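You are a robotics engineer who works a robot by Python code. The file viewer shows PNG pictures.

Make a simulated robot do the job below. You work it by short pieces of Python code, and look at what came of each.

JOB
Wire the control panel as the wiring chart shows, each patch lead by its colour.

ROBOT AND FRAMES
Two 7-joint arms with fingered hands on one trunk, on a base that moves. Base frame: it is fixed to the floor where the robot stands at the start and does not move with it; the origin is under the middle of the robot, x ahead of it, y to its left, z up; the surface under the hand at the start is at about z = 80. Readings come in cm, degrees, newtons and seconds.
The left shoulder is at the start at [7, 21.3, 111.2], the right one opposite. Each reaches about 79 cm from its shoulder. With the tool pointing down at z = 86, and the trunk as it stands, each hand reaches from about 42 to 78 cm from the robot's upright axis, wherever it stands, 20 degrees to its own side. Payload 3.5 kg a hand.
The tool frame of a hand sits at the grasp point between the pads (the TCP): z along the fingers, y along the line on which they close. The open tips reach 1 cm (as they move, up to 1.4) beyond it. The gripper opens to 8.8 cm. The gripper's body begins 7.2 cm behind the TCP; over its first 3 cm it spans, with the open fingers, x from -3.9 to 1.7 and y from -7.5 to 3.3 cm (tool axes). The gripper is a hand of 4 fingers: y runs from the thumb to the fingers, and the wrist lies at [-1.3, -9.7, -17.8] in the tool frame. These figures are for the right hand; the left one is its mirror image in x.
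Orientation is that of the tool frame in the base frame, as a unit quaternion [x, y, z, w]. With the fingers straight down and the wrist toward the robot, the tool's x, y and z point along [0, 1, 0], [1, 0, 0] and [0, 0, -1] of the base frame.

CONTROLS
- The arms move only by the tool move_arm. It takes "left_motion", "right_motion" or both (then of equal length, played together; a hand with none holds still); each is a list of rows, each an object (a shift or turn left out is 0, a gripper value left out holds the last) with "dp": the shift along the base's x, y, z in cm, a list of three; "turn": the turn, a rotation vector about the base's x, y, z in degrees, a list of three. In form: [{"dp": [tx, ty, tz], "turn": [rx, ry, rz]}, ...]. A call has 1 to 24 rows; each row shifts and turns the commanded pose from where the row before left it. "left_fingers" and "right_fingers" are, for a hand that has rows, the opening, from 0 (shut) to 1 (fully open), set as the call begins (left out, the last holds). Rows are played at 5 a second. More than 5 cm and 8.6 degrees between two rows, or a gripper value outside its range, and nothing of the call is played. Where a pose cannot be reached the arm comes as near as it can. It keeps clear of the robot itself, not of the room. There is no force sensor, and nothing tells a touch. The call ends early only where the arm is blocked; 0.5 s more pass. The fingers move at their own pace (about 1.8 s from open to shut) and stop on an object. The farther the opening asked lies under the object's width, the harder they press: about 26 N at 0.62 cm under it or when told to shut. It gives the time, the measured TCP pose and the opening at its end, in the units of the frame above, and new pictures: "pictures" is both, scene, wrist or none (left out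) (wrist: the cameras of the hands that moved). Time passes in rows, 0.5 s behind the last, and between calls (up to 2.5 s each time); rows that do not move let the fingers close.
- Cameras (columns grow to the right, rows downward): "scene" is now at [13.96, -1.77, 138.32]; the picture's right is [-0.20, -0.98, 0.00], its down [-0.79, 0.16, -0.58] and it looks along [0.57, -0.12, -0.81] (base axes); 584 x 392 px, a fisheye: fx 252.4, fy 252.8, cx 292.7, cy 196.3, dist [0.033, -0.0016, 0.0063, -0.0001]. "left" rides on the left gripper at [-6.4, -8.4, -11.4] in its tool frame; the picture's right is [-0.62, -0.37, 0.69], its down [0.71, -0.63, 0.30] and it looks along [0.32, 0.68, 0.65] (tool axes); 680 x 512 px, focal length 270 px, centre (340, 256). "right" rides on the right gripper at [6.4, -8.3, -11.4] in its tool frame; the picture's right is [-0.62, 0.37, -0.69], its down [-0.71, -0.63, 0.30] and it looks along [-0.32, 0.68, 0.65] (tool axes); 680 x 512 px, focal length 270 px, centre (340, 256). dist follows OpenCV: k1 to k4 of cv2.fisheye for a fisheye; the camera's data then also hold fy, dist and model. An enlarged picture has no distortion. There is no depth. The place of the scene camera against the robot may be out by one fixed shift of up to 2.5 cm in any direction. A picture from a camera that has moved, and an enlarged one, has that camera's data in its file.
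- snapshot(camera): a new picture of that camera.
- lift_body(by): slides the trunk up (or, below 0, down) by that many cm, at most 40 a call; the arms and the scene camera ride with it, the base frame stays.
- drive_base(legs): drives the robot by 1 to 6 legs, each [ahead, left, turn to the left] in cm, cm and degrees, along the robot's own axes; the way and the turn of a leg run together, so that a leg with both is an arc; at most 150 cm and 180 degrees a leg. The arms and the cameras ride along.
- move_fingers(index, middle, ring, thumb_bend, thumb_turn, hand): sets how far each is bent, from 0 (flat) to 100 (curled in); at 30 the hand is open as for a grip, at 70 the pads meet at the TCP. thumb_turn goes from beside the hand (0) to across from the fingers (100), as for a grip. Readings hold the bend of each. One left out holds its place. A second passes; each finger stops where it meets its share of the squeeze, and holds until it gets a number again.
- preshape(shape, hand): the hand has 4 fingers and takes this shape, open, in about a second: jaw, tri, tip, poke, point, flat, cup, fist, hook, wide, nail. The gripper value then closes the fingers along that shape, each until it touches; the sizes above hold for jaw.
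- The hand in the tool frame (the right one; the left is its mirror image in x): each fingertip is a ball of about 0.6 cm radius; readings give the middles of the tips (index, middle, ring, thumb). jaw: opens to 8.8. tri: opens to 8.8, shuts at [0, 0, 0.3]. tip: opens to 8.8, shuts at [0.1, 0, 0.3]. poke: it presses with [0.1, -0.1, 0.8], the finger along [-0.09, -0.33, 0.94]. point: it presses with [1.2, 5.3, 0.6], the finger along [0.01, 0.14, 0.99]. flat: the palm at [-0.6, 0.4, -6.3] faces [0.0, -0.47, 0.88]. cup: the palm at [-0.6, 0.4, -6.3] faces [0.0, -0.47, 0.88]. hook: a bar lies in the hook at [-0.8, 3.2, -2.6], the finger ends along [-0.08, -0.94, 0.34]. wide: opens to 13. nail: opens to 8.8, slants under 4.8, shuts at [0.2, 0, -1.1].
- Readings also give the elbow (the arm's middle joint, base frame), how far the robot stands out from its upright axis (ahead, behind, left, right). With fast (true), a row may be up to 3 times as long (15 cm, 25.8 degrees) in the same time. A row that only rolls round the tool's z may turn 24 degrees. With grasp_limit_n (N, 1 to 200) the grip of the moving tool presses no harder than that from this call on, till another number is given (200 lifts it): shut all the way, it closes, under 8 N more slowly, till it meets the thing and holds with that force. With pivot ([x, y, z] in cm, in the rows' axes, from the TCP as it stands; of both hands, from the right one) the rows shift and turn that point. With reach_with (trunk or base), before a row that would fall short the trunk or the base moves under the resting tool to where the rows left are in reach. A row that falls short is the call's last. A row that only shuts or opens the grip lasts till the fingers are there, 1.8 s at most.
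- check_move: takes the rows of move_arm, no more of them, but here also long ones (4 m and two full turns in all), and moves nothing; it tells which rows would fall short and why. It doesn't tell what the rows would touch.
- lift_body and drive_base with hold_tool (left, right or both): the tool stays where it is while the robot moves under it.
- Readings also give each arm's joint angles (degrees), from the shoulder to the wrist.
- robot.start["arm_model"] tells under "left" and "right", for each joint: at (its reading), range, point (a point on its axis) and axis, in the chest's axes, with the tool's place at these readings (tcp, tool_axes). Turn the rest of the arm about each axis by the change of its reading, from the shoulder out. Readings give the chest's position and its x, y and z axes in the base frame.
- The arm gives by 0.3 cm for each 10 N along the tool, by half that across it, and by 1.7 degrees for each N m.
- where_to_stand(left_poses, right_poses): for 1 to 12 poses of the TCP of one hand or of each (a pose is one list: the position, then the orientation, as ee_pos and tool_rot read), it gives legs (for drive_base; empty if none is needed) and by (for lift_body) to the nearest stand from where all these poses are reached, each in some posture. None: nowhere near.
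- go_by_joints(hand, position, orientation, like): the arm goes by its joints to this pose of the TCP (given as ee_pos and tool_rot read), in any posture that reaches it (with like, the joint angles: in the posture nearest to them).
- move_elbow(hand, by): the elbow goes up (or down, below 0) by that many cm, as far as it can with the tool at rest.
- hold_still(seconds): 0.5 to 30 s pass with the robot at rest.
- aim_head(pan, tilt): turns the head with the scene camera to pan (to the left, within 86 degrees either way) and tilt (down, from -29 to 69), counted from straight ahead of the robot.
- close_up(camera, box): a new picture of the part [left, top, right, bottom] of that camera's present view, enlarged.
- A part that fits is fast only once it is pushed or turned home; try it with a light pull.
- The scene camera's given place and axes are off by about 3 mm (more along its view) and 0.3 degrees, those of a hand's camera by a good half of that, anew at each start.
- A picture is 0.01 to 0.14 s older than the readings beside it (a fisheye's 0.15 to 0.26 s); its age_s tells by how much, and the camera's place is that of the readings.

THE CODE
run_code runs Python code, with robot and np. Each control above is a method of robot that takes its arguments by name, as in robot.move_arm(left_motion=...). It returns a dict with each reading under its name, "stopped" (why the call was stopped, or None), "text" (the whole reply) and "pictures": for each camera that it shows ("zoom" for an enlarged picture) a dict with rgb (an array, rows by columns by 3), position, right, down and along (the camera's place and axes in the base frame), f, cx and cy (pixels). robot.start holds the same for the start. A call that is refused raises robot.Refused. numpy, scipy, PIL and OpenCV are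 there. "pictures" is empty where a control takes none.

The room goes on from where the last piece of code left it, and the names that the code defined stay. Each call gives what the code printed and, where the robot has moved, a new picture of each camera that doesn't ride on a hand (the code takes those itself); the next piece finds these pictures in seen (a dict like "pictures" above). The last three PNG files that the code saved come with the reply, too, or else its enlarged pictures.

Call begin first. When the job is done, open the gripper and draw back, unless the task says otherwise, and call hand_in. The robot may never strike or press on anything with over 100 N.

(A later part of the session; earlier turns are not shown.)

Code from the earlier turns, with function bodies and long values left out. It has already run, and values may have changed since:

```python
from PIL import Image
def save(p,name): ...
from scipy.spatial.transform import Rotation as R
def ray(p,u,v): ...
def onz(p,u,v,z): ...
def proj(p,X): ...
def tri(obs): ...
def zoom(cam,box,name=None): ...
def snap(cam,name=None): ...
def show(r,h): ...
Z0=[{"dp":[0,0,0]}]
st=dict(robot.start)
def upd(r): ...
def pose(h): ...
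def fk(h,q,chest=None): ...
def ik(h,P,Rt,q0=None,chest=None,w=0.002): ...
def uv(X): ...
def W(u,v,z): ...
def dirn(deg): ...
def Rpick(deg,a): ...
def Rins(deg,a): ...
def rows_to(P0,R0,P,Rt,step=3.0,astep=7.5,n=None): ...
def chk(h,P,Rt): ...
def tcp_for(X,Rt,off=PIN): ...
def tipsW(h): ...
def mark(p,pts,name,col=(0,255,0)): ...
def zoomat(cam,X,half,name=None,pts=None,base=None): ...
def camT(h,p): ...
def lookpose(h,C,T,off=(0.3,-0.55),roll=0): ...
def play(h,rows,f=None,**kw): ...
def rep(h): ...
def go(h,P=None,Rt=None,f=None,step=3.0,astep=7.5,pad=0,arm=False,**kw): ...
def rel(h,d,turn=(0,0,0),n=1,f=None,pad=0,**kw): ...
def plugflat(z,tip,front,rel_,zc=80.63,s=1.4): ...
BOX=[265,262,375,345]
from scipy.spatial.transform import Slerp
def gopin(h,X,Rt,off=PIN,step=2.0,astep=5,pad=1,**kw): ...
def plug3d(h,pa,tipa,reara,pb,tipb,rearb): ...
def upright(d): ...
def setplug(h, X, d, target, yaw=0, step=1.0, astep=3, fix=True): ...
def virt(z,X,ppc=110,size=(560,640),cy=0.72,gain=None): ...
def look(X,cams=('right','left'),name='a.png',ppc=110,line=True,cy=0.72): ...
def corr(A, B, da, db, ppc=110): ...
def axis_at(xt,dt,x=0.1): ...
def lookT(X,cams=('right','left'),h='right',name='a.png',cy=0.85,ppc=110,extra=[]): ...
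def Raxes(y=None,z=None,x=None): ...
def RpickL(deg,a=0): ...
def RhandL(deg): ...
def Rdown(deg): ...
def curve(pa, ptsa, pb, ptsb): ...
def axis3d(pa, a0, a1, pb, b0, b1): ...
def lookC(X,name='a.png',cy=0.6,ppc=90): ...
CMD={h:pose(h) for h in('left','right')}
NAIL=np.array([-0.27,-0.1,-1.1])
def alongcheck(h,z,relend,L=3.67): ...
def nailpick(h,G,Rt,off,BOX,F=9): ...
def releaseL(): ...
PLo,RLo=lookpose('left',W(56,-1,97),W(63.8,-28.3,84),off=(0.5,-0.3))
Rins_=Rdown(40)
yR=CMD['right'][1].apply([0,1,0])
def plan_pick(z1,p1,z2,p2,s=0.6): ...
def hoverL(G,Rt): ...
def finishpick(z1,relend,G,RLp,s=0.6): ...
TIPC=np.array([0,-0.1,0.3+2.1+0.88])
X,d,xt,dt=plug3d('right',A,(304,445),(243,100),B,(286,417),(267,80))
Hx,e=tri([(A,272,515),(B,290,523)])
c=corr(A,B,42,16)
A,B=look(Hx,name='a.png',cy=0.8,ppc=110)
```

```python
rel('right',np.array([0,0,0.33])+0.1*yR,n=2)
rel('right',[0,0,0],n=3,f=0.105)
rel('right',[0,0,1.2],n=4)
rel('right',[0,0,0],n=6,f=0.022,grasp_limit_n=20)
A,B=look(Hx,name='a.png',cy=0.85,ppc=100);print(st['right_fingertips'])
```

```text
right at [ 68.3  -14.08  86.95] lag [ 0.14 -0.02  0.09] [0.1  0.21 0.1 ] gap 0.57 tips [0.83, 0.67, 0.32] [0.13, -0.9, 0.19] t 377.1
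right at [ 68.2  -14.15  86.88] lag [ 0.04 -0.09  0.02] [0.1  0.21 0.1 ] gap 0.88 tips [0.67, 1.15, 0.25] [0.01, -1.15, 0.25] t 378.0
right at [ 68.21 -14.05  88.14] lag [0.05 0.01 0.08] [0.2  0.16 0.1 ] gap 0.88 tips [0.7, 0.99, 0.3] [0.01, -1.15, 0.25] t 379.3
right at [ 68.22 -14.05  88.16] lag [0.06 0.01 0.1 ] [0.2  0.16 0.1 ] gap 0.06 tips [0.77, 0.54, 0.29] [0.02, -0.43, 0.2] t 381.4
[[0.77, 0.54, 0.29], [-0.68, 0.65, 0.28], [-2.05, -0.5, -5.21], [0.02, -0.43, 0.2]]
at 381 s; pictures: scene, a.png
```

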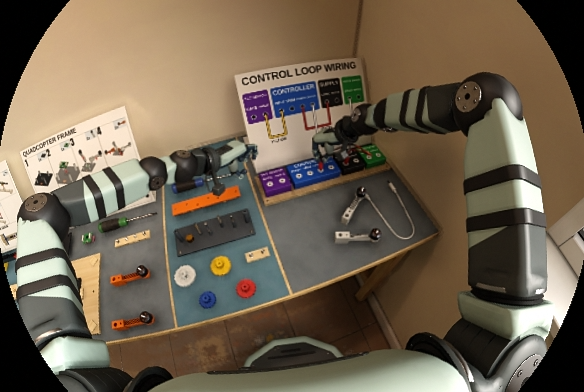

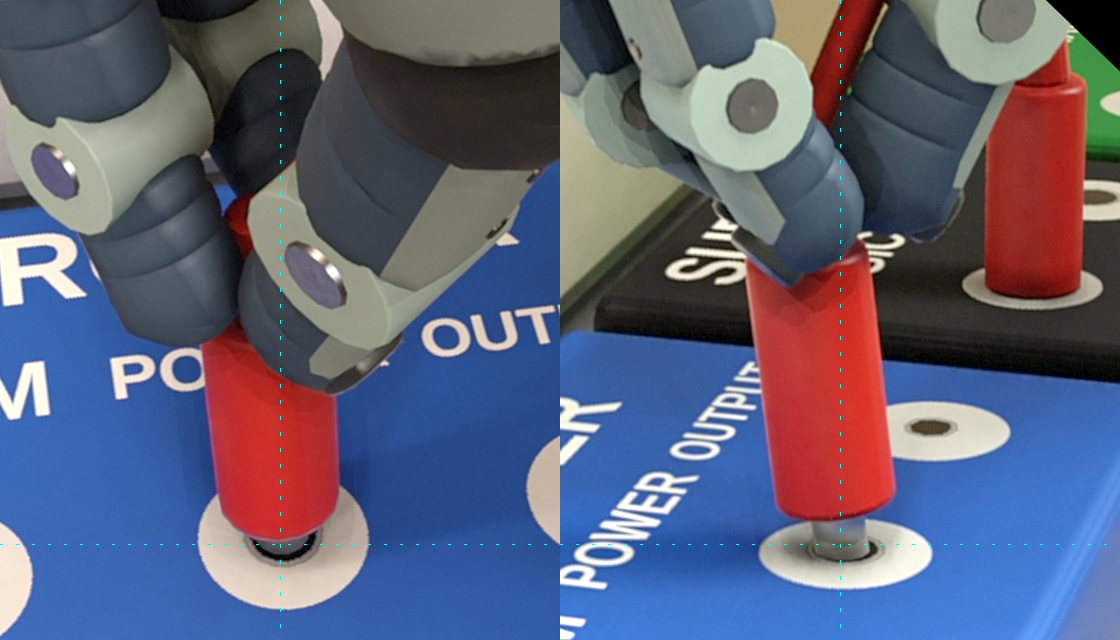

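```python
rel('right',[0,0,0],n=4,f=0.1)
rel('right',-0.12*yR+[0,0,-0.1],n=1)
rel('right',[0,0,0],n=8,f=0.028,grasp_limit_n=4)
A,B=look(Hx,name='a.png',cy=0.85,ppc=100);print(st['right_fingertips'])
```

```text
right at [ 68.21 -14.04  88.11] lag [0.05 0.02 0.05] [0.1  0.21 0.1 ] gap 0.96 tips [0.72, 1.0, 0.33] [0.05, -1.16, 0.2] t 382.7
right at [ 68.19 -14.07  88.05] lag [0.12 0.06 0.1 ] [0.2  0.16 0.1 ] gap 0.96 tips [0.72, 1.0, 0.33] [0.05, -1.16, 0.2] t 383.2
right at [ 68.21 -14.08  88.03] lag [0.14 0.05 0.08] [0.2  0.16 0.1 ] gap 0.71 tips [0.68, 0.71, 0.32] [0.03, -0.79, 0.12] t 385.4
[[0.68, 0.71, 0.32], [-0.73, 0.85, 0.29], [-2.1, -0.48, -5.18], [0.03, -0.79, 0.12]]
at 385 s; pictures: scene, a.png
```

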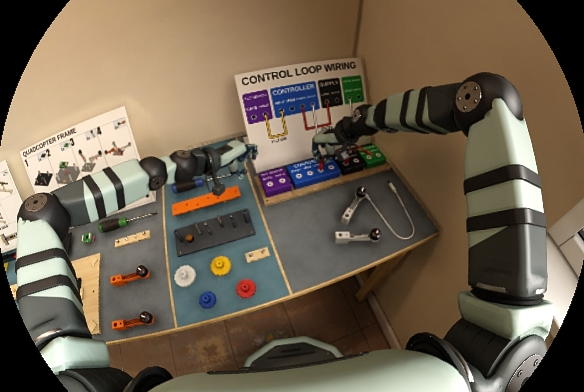

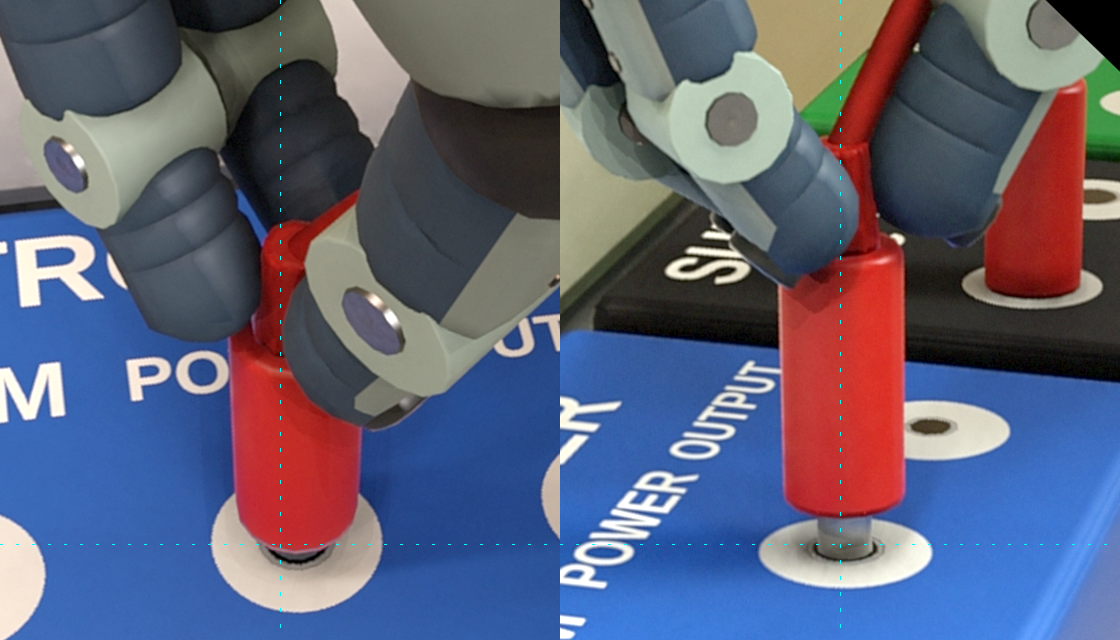

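```python
rel('right',[0,0,-0.45],n=3)
rel('right',np.array([0,0,-0.4])-0.1*yR,n=3,pad=1,grasp_limit_n=8)
A,B=look(Hx,name='a.png',cy=0.85,ppc=100);print(st['right_fingertips'])
```

```text
right at [ 68.21 -14.12  87.84] lag [0.14 0.01 0.34] [0.15 0.06 0.1 ] gap 0.72 tips [0.74, 0.81, 0.32] [0.03, -0.79, 0.12] t 386.4
right at [ 68.04 -14.14  87.64] lag [0.05 0.06 0.54] [ 0.26 -0.25  0.1 ] gap 0.53 tips [0.7, 0.67, 0.28] [0.1, -0.54, 0.11] t 387.3
[[0.7, 0.67, 0.28], [-0.65, 0.78, 0.29], [-2.05, -0.42, -5.51], [0.1, -0.54, 0.11]]
at 387 s; pictures: scene, a.png
```

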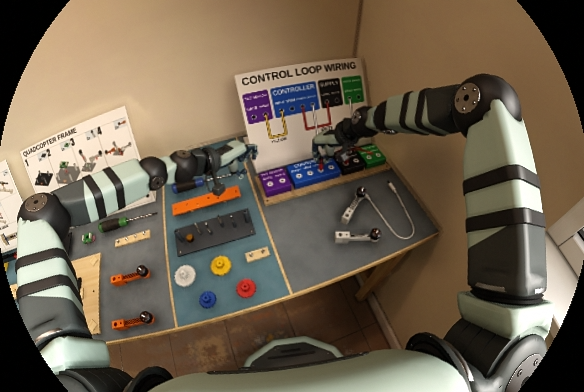

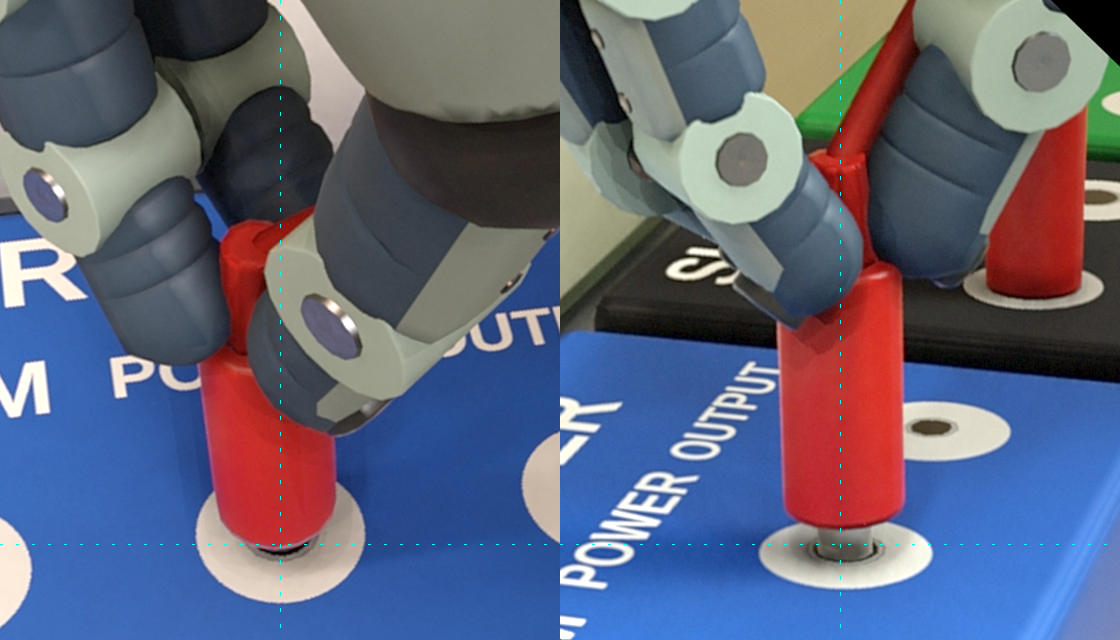

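```python
c=corr(A,B,18,6,ppc=100)
rel('right',c,n=1)
rel('right',np.array([0,0,-0.55])-0.11*yR,n=4,pad=1)
A,B=look(Hx,name='a.png',cy=0.85,ppc=100);print(st['right_fingertips'])
```

```text
corr [ 0.03 -0.18]
right at [ 68.17 -14.31  87.71] lag [0.15 0.07 0.61] [ 0.26 -0.25  0.1 ] gap 0.52 tips [0.7, 0.67, 0.28] [0.1, -0.54, 0.11] t 387.8
right at [ 68.27 -14.39  87.33] lag [0.34 0.06 0.78] [ 0.37 -0.3   0.05] gap 0.52 tips [0.7, 0.67, 0.28] [0.03, -0.58, 0.03] t 389.0
[[0.7, 0.67, 0.28], [-0.65, 0.78, 0.29], [-2.05, -0.42, -5.51], [0.03, -0.58, 0.03]]
at 389 s; pictures: scene, a.png
```

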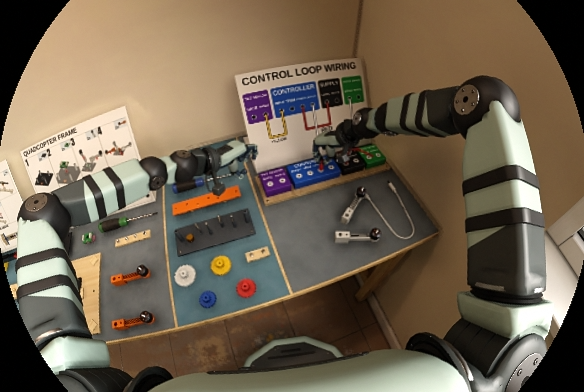

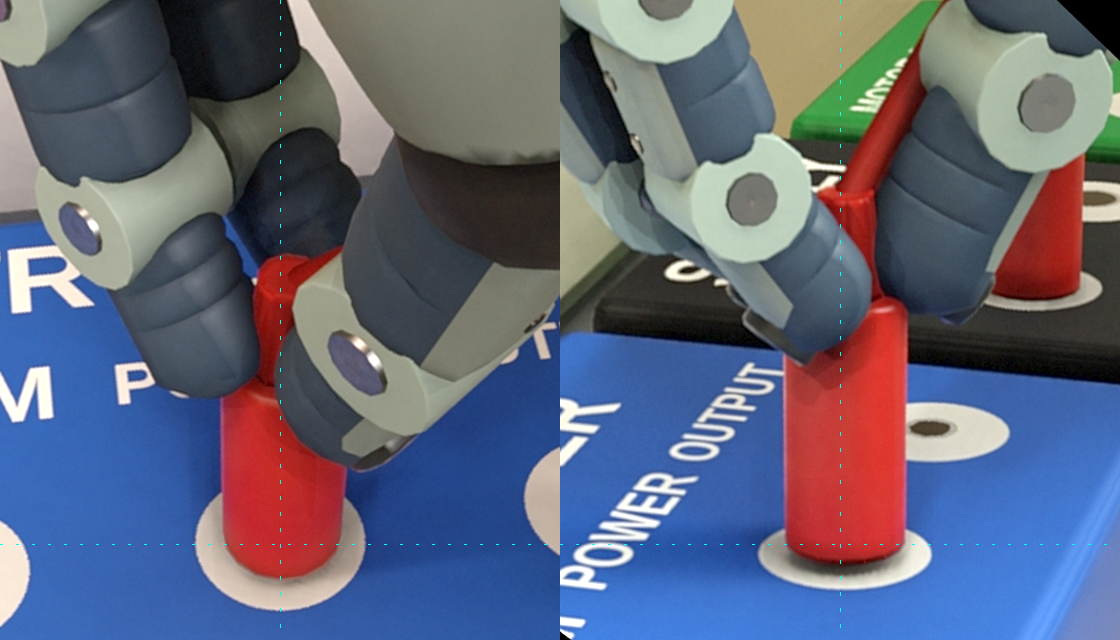

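```python
rel('right',np.array([0,0,-0.25])-0.04*yR,n=2,pad=1)
A,B=look(Hx,name='a.png',cy=0.85,ppc=100)
rel('right',np.array([0,0,0.9])+0.25*yR,n=3,grasp_limit_n=4)
rel('right',np.array([0,0,0.3]),n=2,pad=1)
rel('right',[0,0,0],n=5,f=0.25,grasp_limit_n=10)
A,B=look(Hx,name='b.png',cy=0.85,ppc=100)
```

```text
right at [ 68.16 -14.26  87.08] lag [0.26 0.21 0.78] [ 0.32 -0.4   0.05] gap 0.52 tips [0.7, 0.67, 0.28] [0.13, -0.62, 0.14] t 389.6
right at [ 68.18 -14.32  87.32] lag [ 0.08 -0.01  0.12] [0.04 0.36 0.2 ] gap 0.35 tips [0.7, 0.67, 0.28] [0.13, -0.62, 0.14] t 390.7
right at [ 68.18 -14.31  87.48] lag [ 0.08  0.   -0.02] [0.15 0.31 0.2 ] gap 0.23 tips [0.7, 0.67, 0.28] [0.1, -0.72, 0.21] t 391.8
right at [ 68.08 -14.36  87.67] lag [-0.02 -0.05  0.17] [0.04 0.36 0.2 ] gap 2.01 tips [0.78, 1.68, 0.37] [0.02, -1.67, 0.34] t 393.5
at 394 s; pictures: scene, a.png, b.png
```

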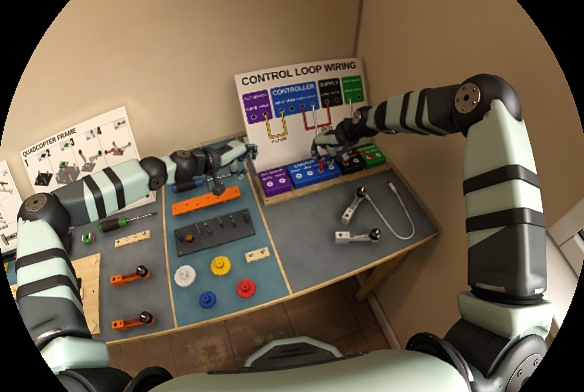

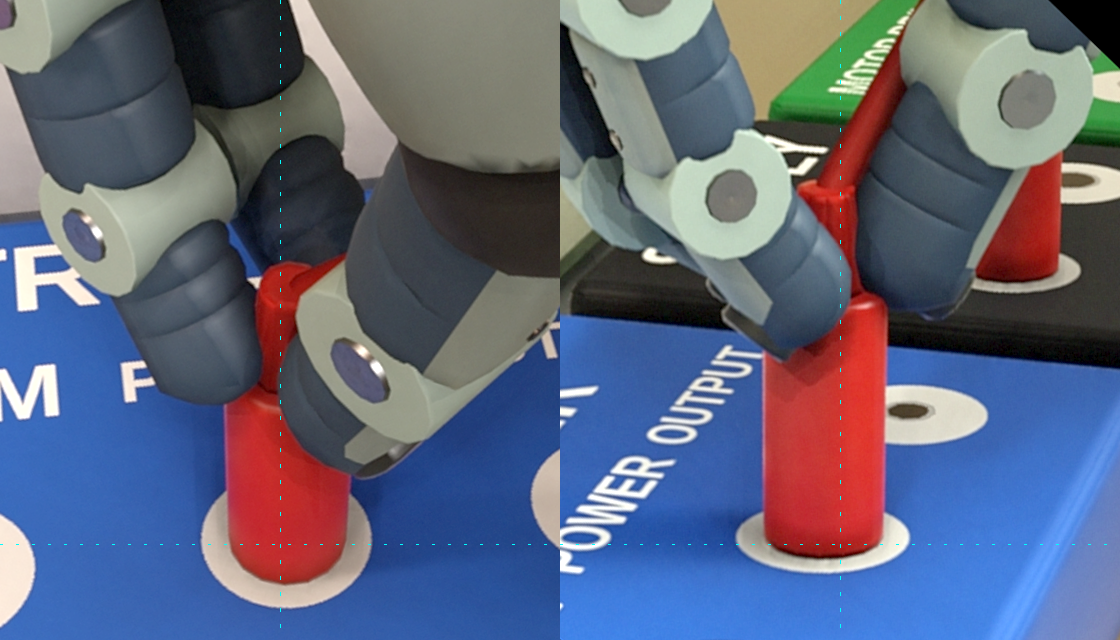

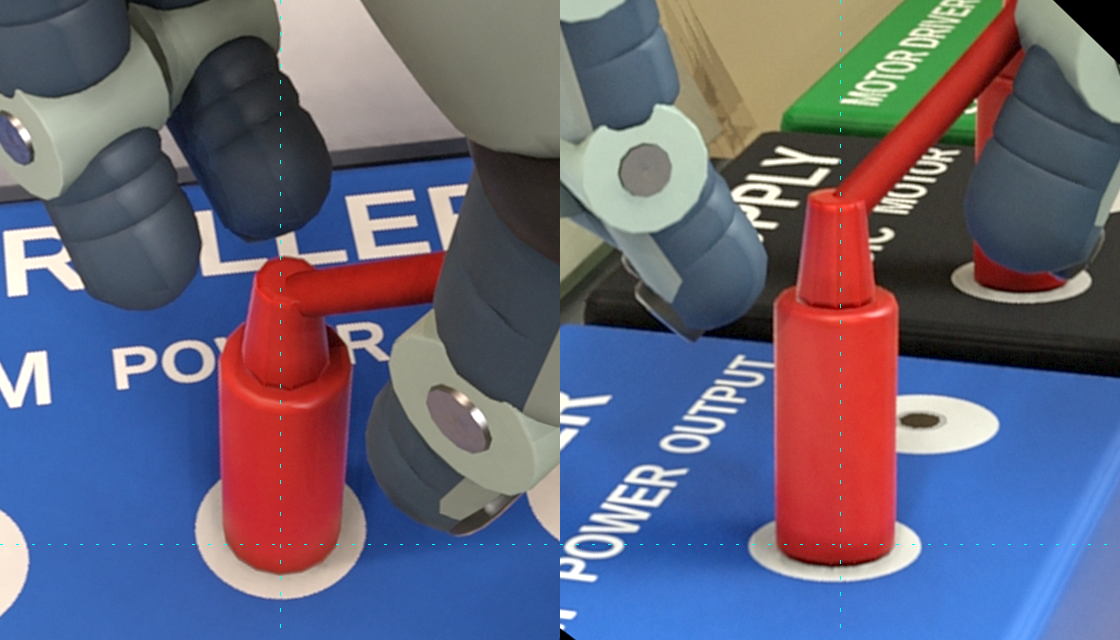

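```python
rel('right',np.array([0,0,3]),n=3)
rel('right',np.array([0,0,9]),n=4)
gopin('right',W(52,-36,106),Rdown(35),step=3,pad=8)
zs=zoom('scene',[270,125,430,255],'a.png')
wl=snap('left','b.png');wr=snap('right','c.png')
```

```text
right at [ 68.02 -14.35  90.68] lag [-0.08 -0.04  0.18] [0.15 0.31 0.2 ] gap 2.01 tips [0.78, 1.68, 0.37] [0.02, -1.67, 0.34] t 394.6
right at [ 68.19 -14.48  99.68] lag [ 0.09 -0.17  0.18] [0.04 0.36 0.2 ] gap 2.01 tips [0.78, 1.68, 0.37] [0.02, -1.67, 0.34] t 395.9
right at [ 58.51 -24.28 106.43] lag [-0.   -0.05  0.1 ] [-0.26  0.   -0.13] gap 2.02 tips [0.78, 1.68, 0.37] [0.02, -1.67, 0.34] t 398.8
   q [162.  24.  -1. 102.  -4. -33. -46.] elbow uv [ 16.04 -36.82 135.97]
at 399 s; pictures: scene, a.png, b.png, c.png
```

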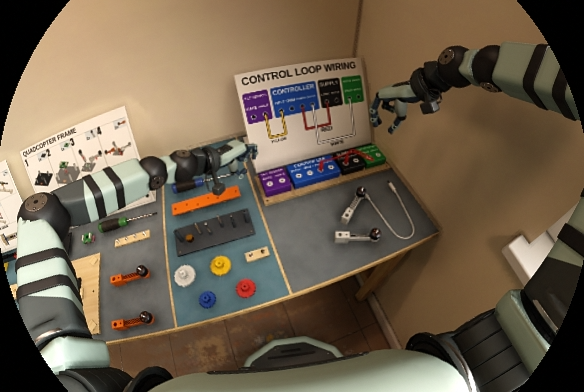

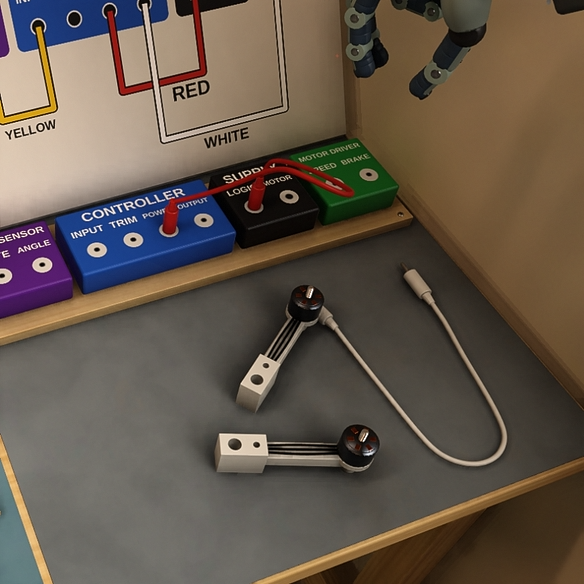

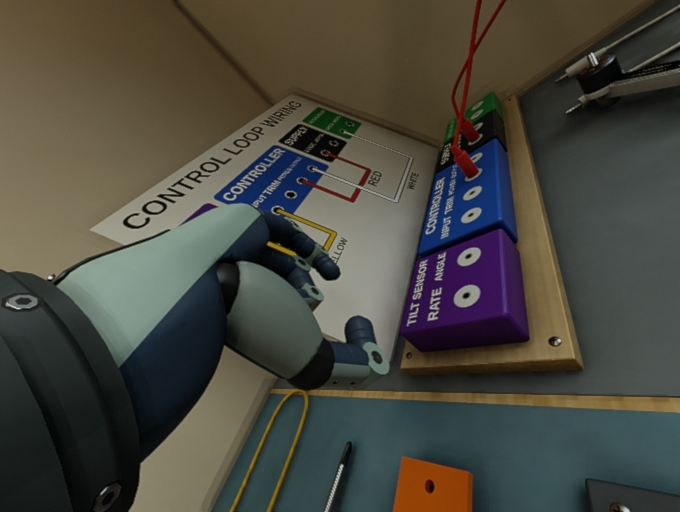

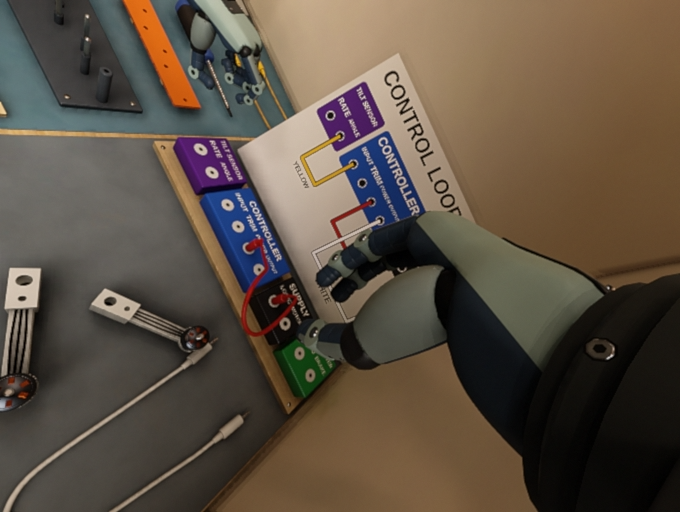

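```python
a,b=onz(wr,246,413,80.63),onz(wr,219,437,80.63);print(uv(a),uv(b))
d=(a-b)/np.linalg.norm(a-b);dg=np.degrees(np.arctan2(d[1],d[0]));G=a-2.75*d;print(G,dg)
upd(robot.preshape(shape='tip',hand='right'))
Rp=Rpick(dg,42)
gopin('right',W(46,-44,98),Slerp([0,1],R.concatenate([CMD['right'][1],Rp]))(0.6),f=0.26,step=3,astep=7,pad=0)
gopin('right',W(48,-46,90),Rp,step=3,astep=7)
PL3,RL3=lookpose('left',W(53,-8,99),W(55,-46,83),off=(0.45,-0.35));print(uv(PL3))
go('left',PL3,RL3)
snap('left','a.png');snap('right','b.png');
```

```text
[ 54.97 -47.65  80.63] [ 51.18 -47.67  80.63]
[ 61.14 -35.5   80.63] 12.496819539304544
right at [ 54.1  -33.31  98.32] lag [-0.02  0.1   0.07] [-0.15 -0.02 -0.07] gap 2.26 tips [0.0, 1.84, 0.32] [-0.02, -1.77, 0.27] t 402.3
   q [165.  22. -26. 132. -13.  24.   2.] elbow uv [ 15.24 -36.31 136.34]
right at [ 56.35 -34.73  90.32] lag [-0.03  0.1   0.14] [-0.11 -0.1  -0.  ] gap 2.25 tips [0.0, 1.84, 0.32] [-0.02, -1.77, 0.27] t 404.3
   q [137.   7.  -6. 128.  28.  39.  90.] elbow uv [ 28.91 -30.9  130.68]
[ 61.72 -18.03  91.45]
left at [64.07 -4.56 91.43] lag [-0.07 -0.04 -0.02] [-0.01 -0.03  0.09] gap 2.93 tips [-0.23, 1.92, -1.01] [-0.18, -2.07, -1.21] t 405.6
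at 406 s; pictures: scene, a.png, b.png
```

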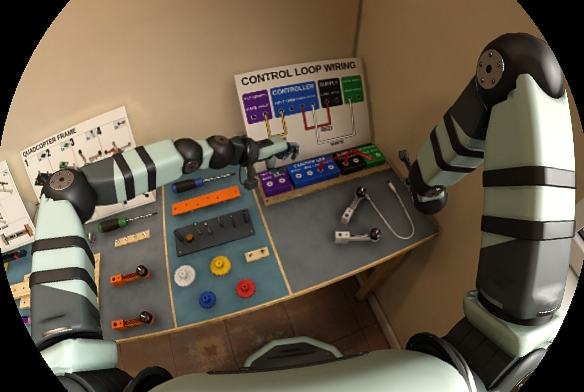

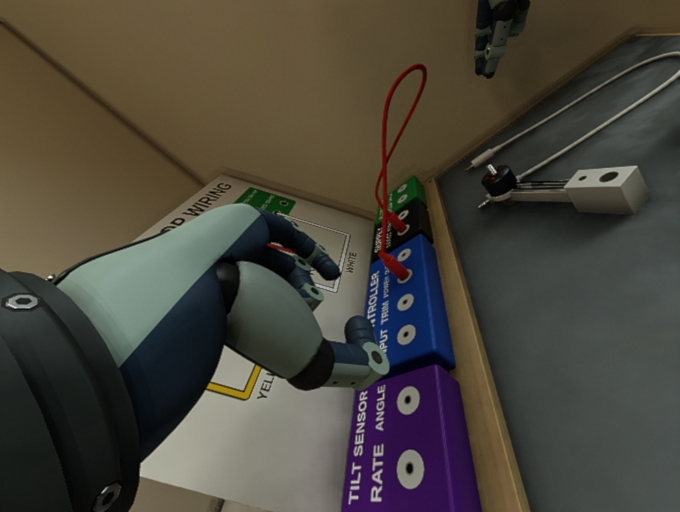

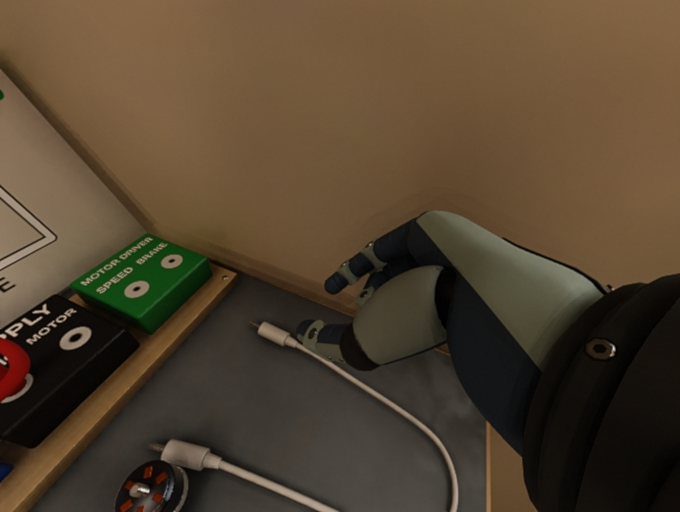

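```python
wr=snap('right')
G,dg=plugflat(wr,(249,323),(261,329),(297,343));print(G,dg,uv(G))
Rp=Rpick(dg,42)
gopin('right',G+[0,0,4],Rp,step=2,pad=0)
gopin('right',G+[0,0,1.5],Rp,step=1)
T=tipsW('right')
z1=zoomat('right',G,55,'a.png',[G,T[0],T[3]]);z2=zoomat('left',G+[0,0,1],42,'b.png',[G,T[0],T[3]])
```

```text
pin 1.298857264790282 body+relief 3.5399610347837474
[ 61.43 -35.44  80.63] 13.623232256891178 [ 52.51 -47.67  80.63]
right at [ 61.13 -35.38  84.99] lag [-0.01  0.13  0.18] [-0.09  0.23  0.  ] gap 2.25 tips [0.0, 1.84, 0.32] [-0.02, -1.77, 0.27] t 407.5
   q [124.   9.  -5. 113.  26.  38.  87.] elbow uv [ 32.51 -31.97 125.08]
right at [ 61.14 -35.53  82.51] lag [-0.   -0.02  0.2 ] [-0.09  0.23  0.  ] gap 2.25 tips [0.0, 1.84, 0.32] [-0.02, -1.77, 0.27] t 408.6
   q [120.   9.  -4. 111.  26.  40.  89.] elbow uv [ 33.49 -32.69 123.2 ]
at 409 s; pictures: scene, a.png, b.png
```

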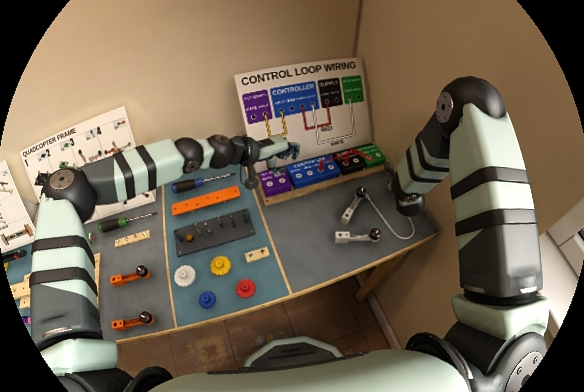

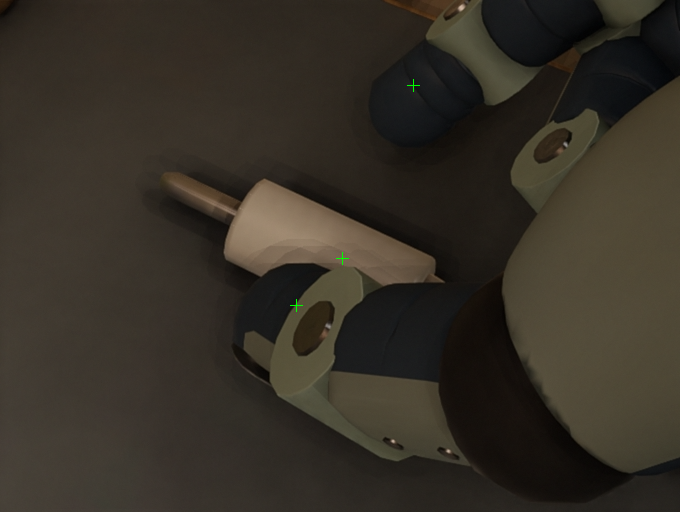

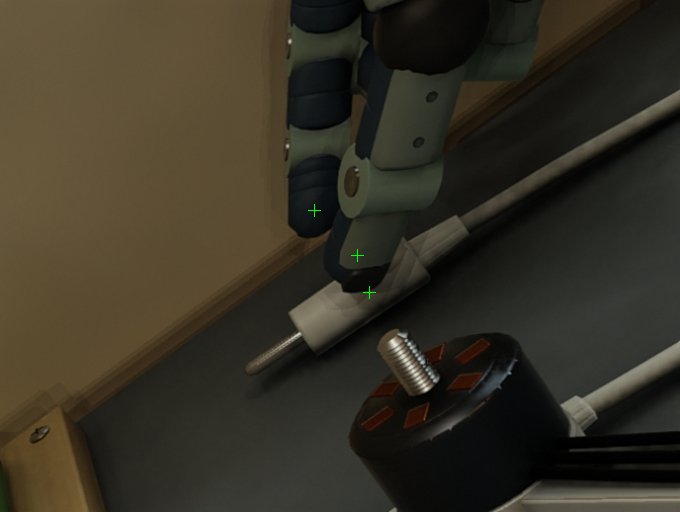

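```python
for dz in (0.3,-0.1,-0.4):
    go('right',tcp_for(G+[0,0,dz],Rp),Rp,step=0.5)
rel('right',[0,0,0],n=8,f=0.0,grasp_limit_n=5)
ims=[zoom('right',BOX)['rgb']]
rel('right',[0,0,2.4],n=3,pad=2)
ims.append(zoom('right',BOX)['rgb']);Image.fromarray(np.hstack(ims)).save('a.png')
T=tipsW('right');z2=zoomat('left',T[0]/2+T[3]/2,42,'b.png',[T[0],T[3]])
```

```text
right at [ 61.15 -35.28  81.23] lag [0.01 0.23 0.12] [-0.09  0.23  0.  ] gap 2.25 tips [0.0, 1.84, 0.32] [-0.02, -1.77, 0.27] t 409.7
right at [ 61.13 -35.49  80.99] lag [-0.01  0.02  0.28] [-0.18  0.07 -0.03] gap 2.25 tips [0.0, 1.84, 0.32] [0.14, -1.82, 0.23] t 410.1
right at [ 61.11 -35.52  80.95] lag [-0.03 -0.01  0.54] [-0.26 -0.2  -0.07] gap 2.34 tips [0.1, 1.67, 0.31] [0.14, -1.82, 0.23] t 410.6
right at [ 61.26 -35.55  80.98] lag [ 0.12 -0.04  0.57] [-0.46 -0.33 -0.15] gap 0.51 tips [0.12, 0.9, 0.38] [0.01, -1.08, 0.35] t 412.7
right at [ 61.11 -35.35  82.99] lag [-0.03  0.16  0.18] [-0.2   0.22 -0.04] gap 0.58 tips [0.12, 0.9, 0.38] [0.05, -1.14, 0.31] t 414.1
at 414 s; pictures: scene, a.png, b.png
```

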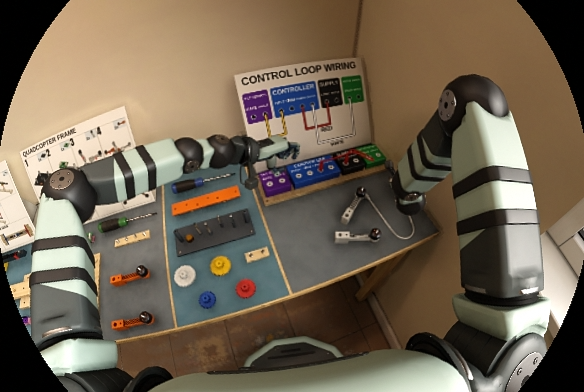

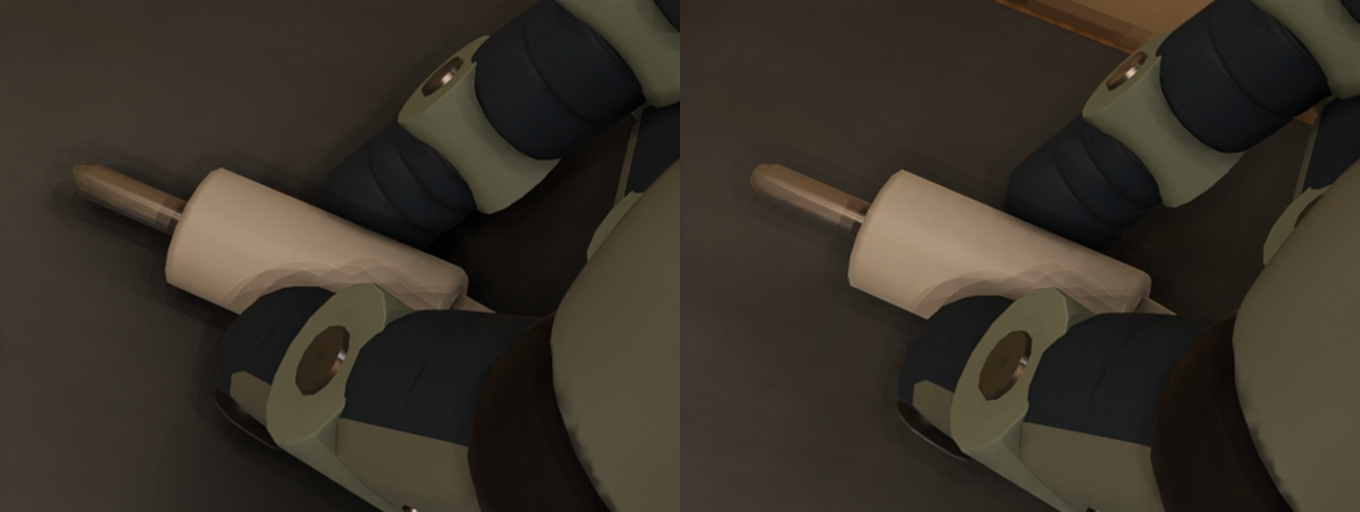

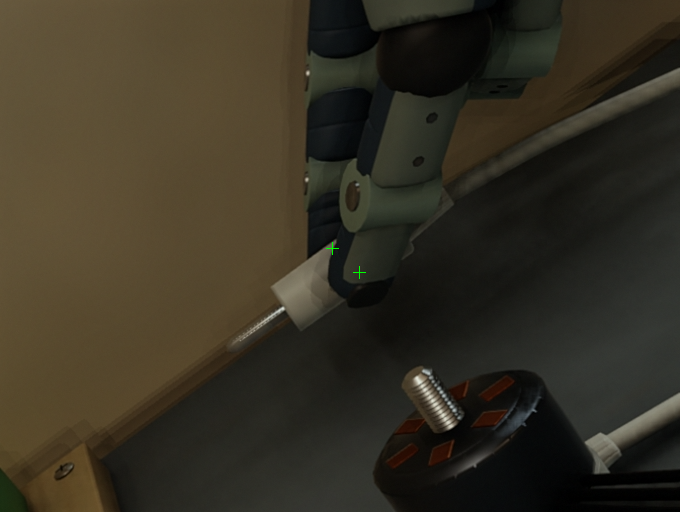

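```python
PL4,RL4=lookpose('left',W(52,6,101),W(50,-28,82),off=(0.45,-0.35))
go('left',PL4,RL4,step=4)
gopin('right',W(50,-46,89),Rp,step=1.5,pad=0)
Rp2=Rpick(30,42)
gopin('right',W(50,-33,91),Rp2,step=1.5,pad=0)
print(st['right_finger_gap'])
snap('left','a.png');snap('right','b.png');
```

```text
left at [59.26  8.74 92.43] lag [0.15 0.04 0.1 ] [-0.02  0.28 -0.04] gap 2.93 tips [-0.23, 1.92, -1.01] [-0.18, -2.07, -1.21] t 415.5
right at [ 58.31 -34.35  89.27] lag [-0.02  0.06  0.09] [-0.2   0.22 -0.04] gap 0.58 tips [0.12, 0.9, 0.38] [0.05, -1.14, 0.31] t 417.1
   q [133.   8.  -4. 123.  29.  38.  89.] elbow uv [ 30.29 -31.7  129.44]
right at [ 55.64 -21.71  91.3 ] lag [0.03 0.08 0.12] [-0.33  0.05 -0.06] gap 0.58 tips [0.12, 0.9, 0.38] [0.05, -1.14, 0.31] t 419.3
   q [139.  -3.   8. 135.  32.  43.  93.] elbow uv [ 29.73 -24.84 132.1 ]
0.58
at 419 s; pictures: scene, a.png, b.png
```

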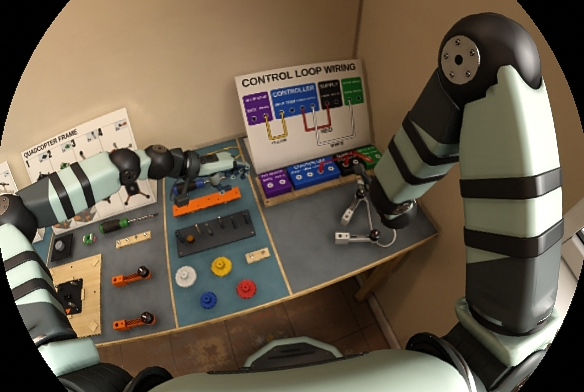

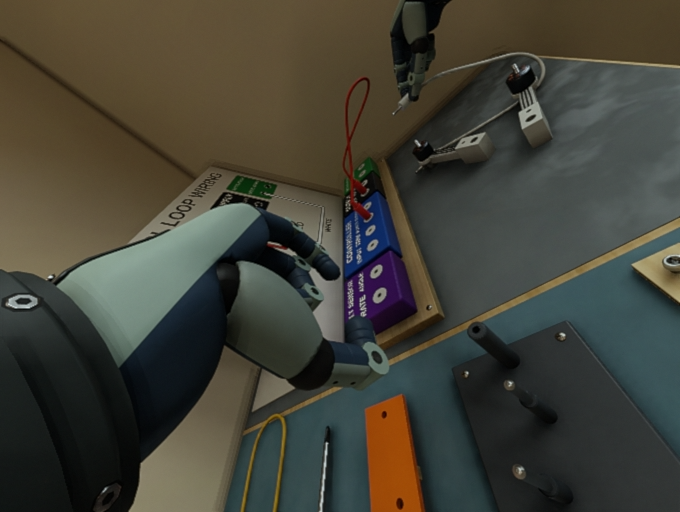

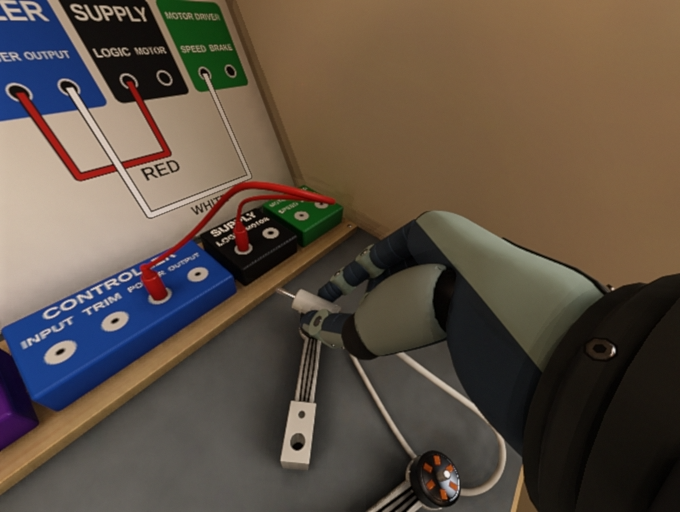

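```python
gopin('right',W(51,-33,97),Rp2,step=1.5,pad=0)
gopin('right',W(52,-23,95),Rp2,step=1.5,pad=1)
snap('left','a.png');snap('right','b.png');
```

```text
right at [ 56.75 -21.5   97.27] lag [0.16 0.08 0.09] [-0.23  0.08 -0.03] gap 0.58 tips [0.12, 0.9, 0.38] [0.05, -1.14, 0.31] t 420.8
   q [152.   0.   9. 135.  29.  32.  84.] elbow uv [ 24.1  -25.34 136.41]
right at [ 55.5  -11.57  95.15] lag [ 0.06  0.02 -0.03] [-0.23  0.08 -0.03] gap 0.58 tips [0.12, 0.9, 0.38] [0.05, -1.14, 0.31] t 423.2
   q [145. -11.  31. 132.  51.  24. 108.] elbow uv [ 27.95 -19.6  133.91]
at 423 s; pictures: scene, a.png, b.png
```

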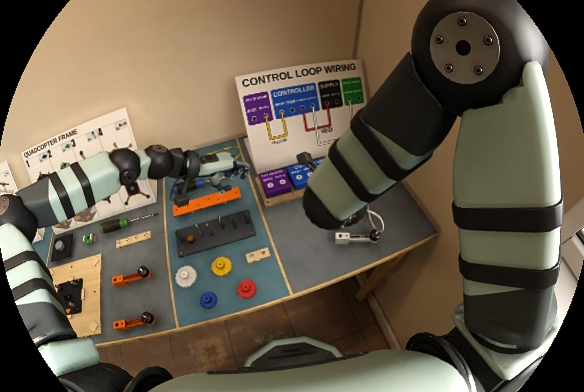

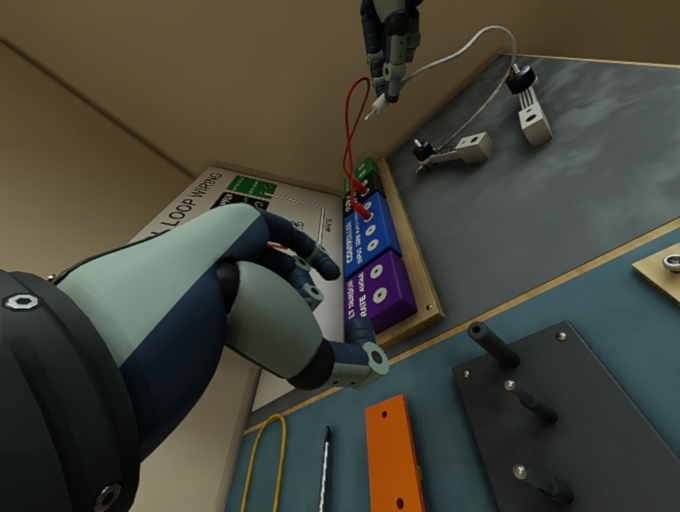

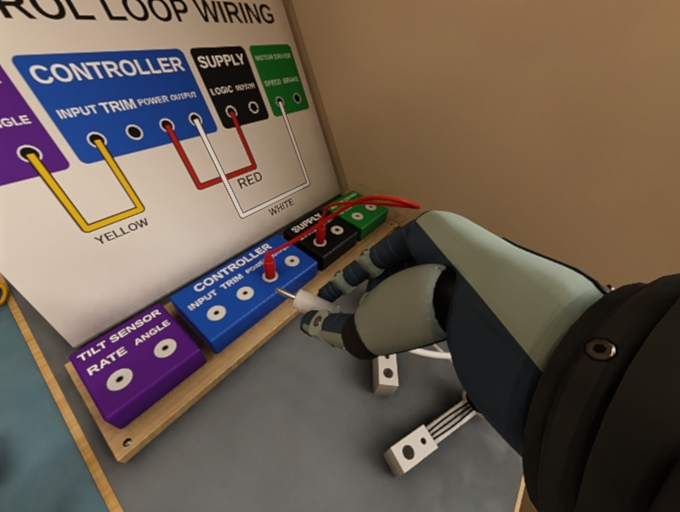

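```python
gopin('right',W(53,-21.5,86),Rp2,step=1.5,pad=0)
snap('left','a.png')
gopin('right',W(53,-21.5,80.85),Rp2,step=0.8,pad=1)
rel('right',[0,0,0],n=4,f=0.25)
rel('right',[0,0,6],n=4,pad=3)
snap('left','b.png');snap('right','c.png');
```

```text
right at [56.14 -9.94 86.44] lag [ 0.04 -0.03  0.26] [-0.33  0.05 -0.06] gap 0.58 tips [0.12, 0.9, 0.38] [0.05, -1.14, 0.31] t 425.3
   q [122. -12.  32. 122.  65.  33. 116.] elbow uv [ 34.76 -20.08 124.67]
right at [56.23 -9.83 80.96] lag [ 0.13  0.08 -0.07] [-0.31 -0.05 -0.08] gap 0.58 tips [0.12, 0.9, 0.38] [0.05, -1.14, 0.31] t 427.1
   q [110. -12.  30. 115.  69.  39. 116.] elbow uv [ 36.82 -20.49 118.85]
right at [56.2  -9.82 80.96] lag [ 0.1   0.09 -0.07] [-0.23  0.08 -0.03] gap 2.39 tips [-0.01, 1.75, 0.32] [-0.05, -1.81, 0.18] t 429.0
right at [56.07 -9.96 86.97] lag [-0.03 -0.05 -0.06] [-0.23  0.08 -0.03] gap 2.39 tips [-0.01, 1.75, 0.32] [-0.05, -1.81, 0.18] t 430.5
at 431 s; pictures: scene, a.png, b.png, c.png
```

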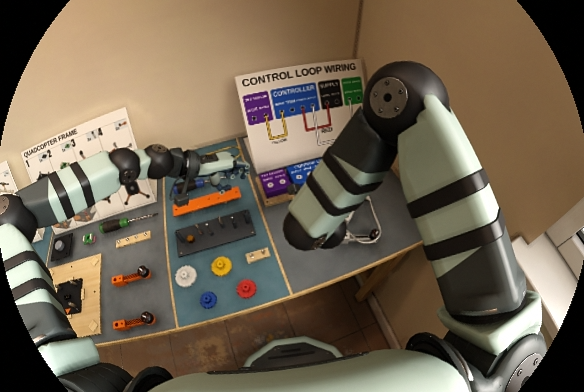

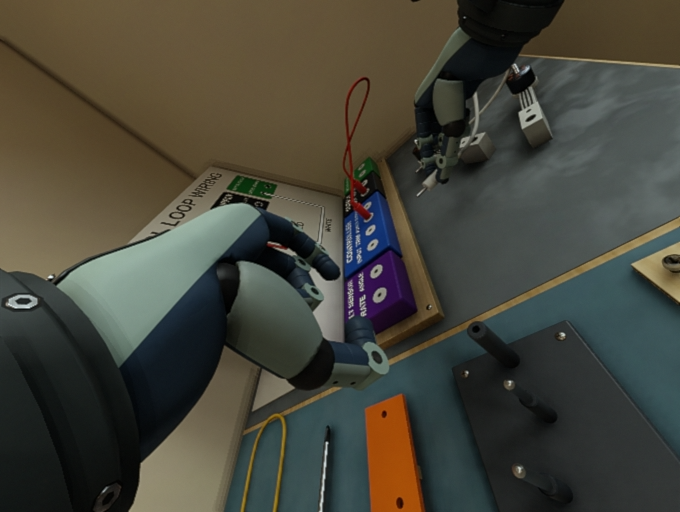

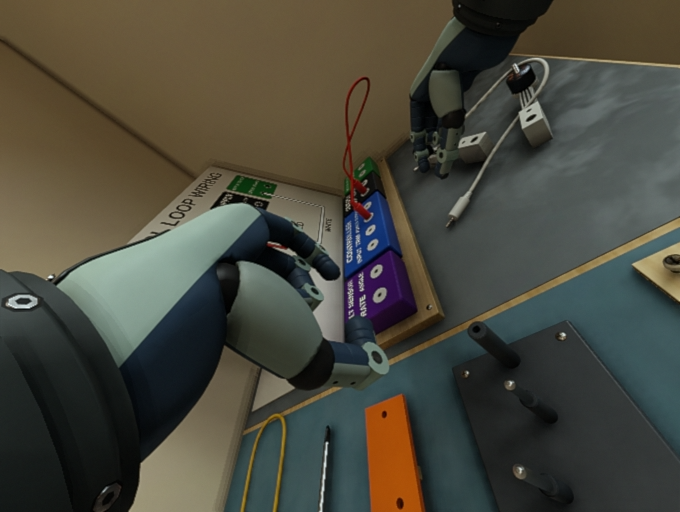

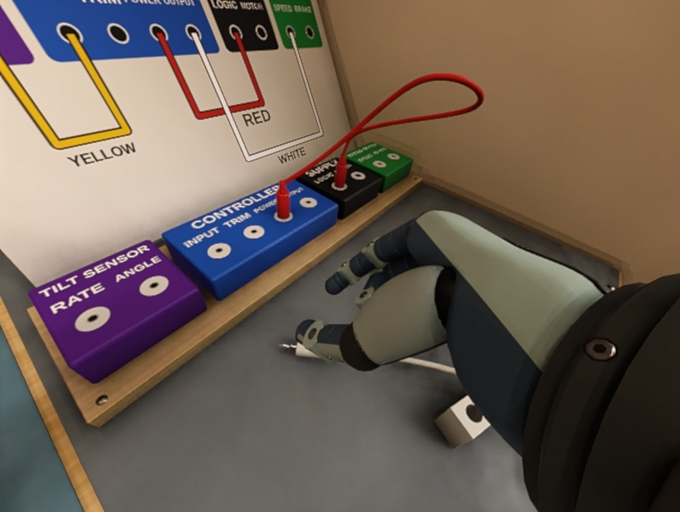

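```python
rel('right',[0,0,9],n=3)
gopin('right',W(49,-36,105),Rdown(45),step=3,astep=7)
upd(robot.preshape(shape='tri',hand='right'));play('right',Z0*3,f=0.3,grasp_limit_n=10)
gopin('left',W(51,-10,92),RpickL(35),off=NAIL,step=3,astep=7,f=0.27)
G=W(52.5,-21,80.63)
z1=zoomat('left',G,42,'a.png');z2=zoomat('right',G,42,'b.png');zs=zoom('scene',[290,150,420,260],'c.png')
```

```text
right at [ 56.25 -10.04  95.97] lag [ 0.15 -0.13 -0.06] [-0.23  0.08 -0.03] gap 2.37 tips [-0.01, 1.75, 0.32] [-0.05, -1.81, 0.18] t 431.6
right at [ 55.74 -24.93 105.34] lag [ 0.15 -0.08  0.01] [ 0.04  0.11 -0.03] gap 2.37 tips [-0.01, 1.75, 0.32] [-0.05, -1.81, 0.18] t 435.7
   q [160.  47.  23. 104.  29. -34. -72.] elbow uv [ 13.44 -44.86 130.17]
left at [52.28  1.14 90.76] lag [ 0.04  0.02 -0.14] [-0.15 -0.29  0.17] gap 2.27 tips [-0.17, 1.91, -0.96] [-0.2, -1.79, -1.12] t 440.3
   q [117.  25.  60. 113.  33.   4. -57.] elbow uv [ 44.47  23.99 122.98]
at 440 s; pictures: scene, a.png, b.png, c.png
```

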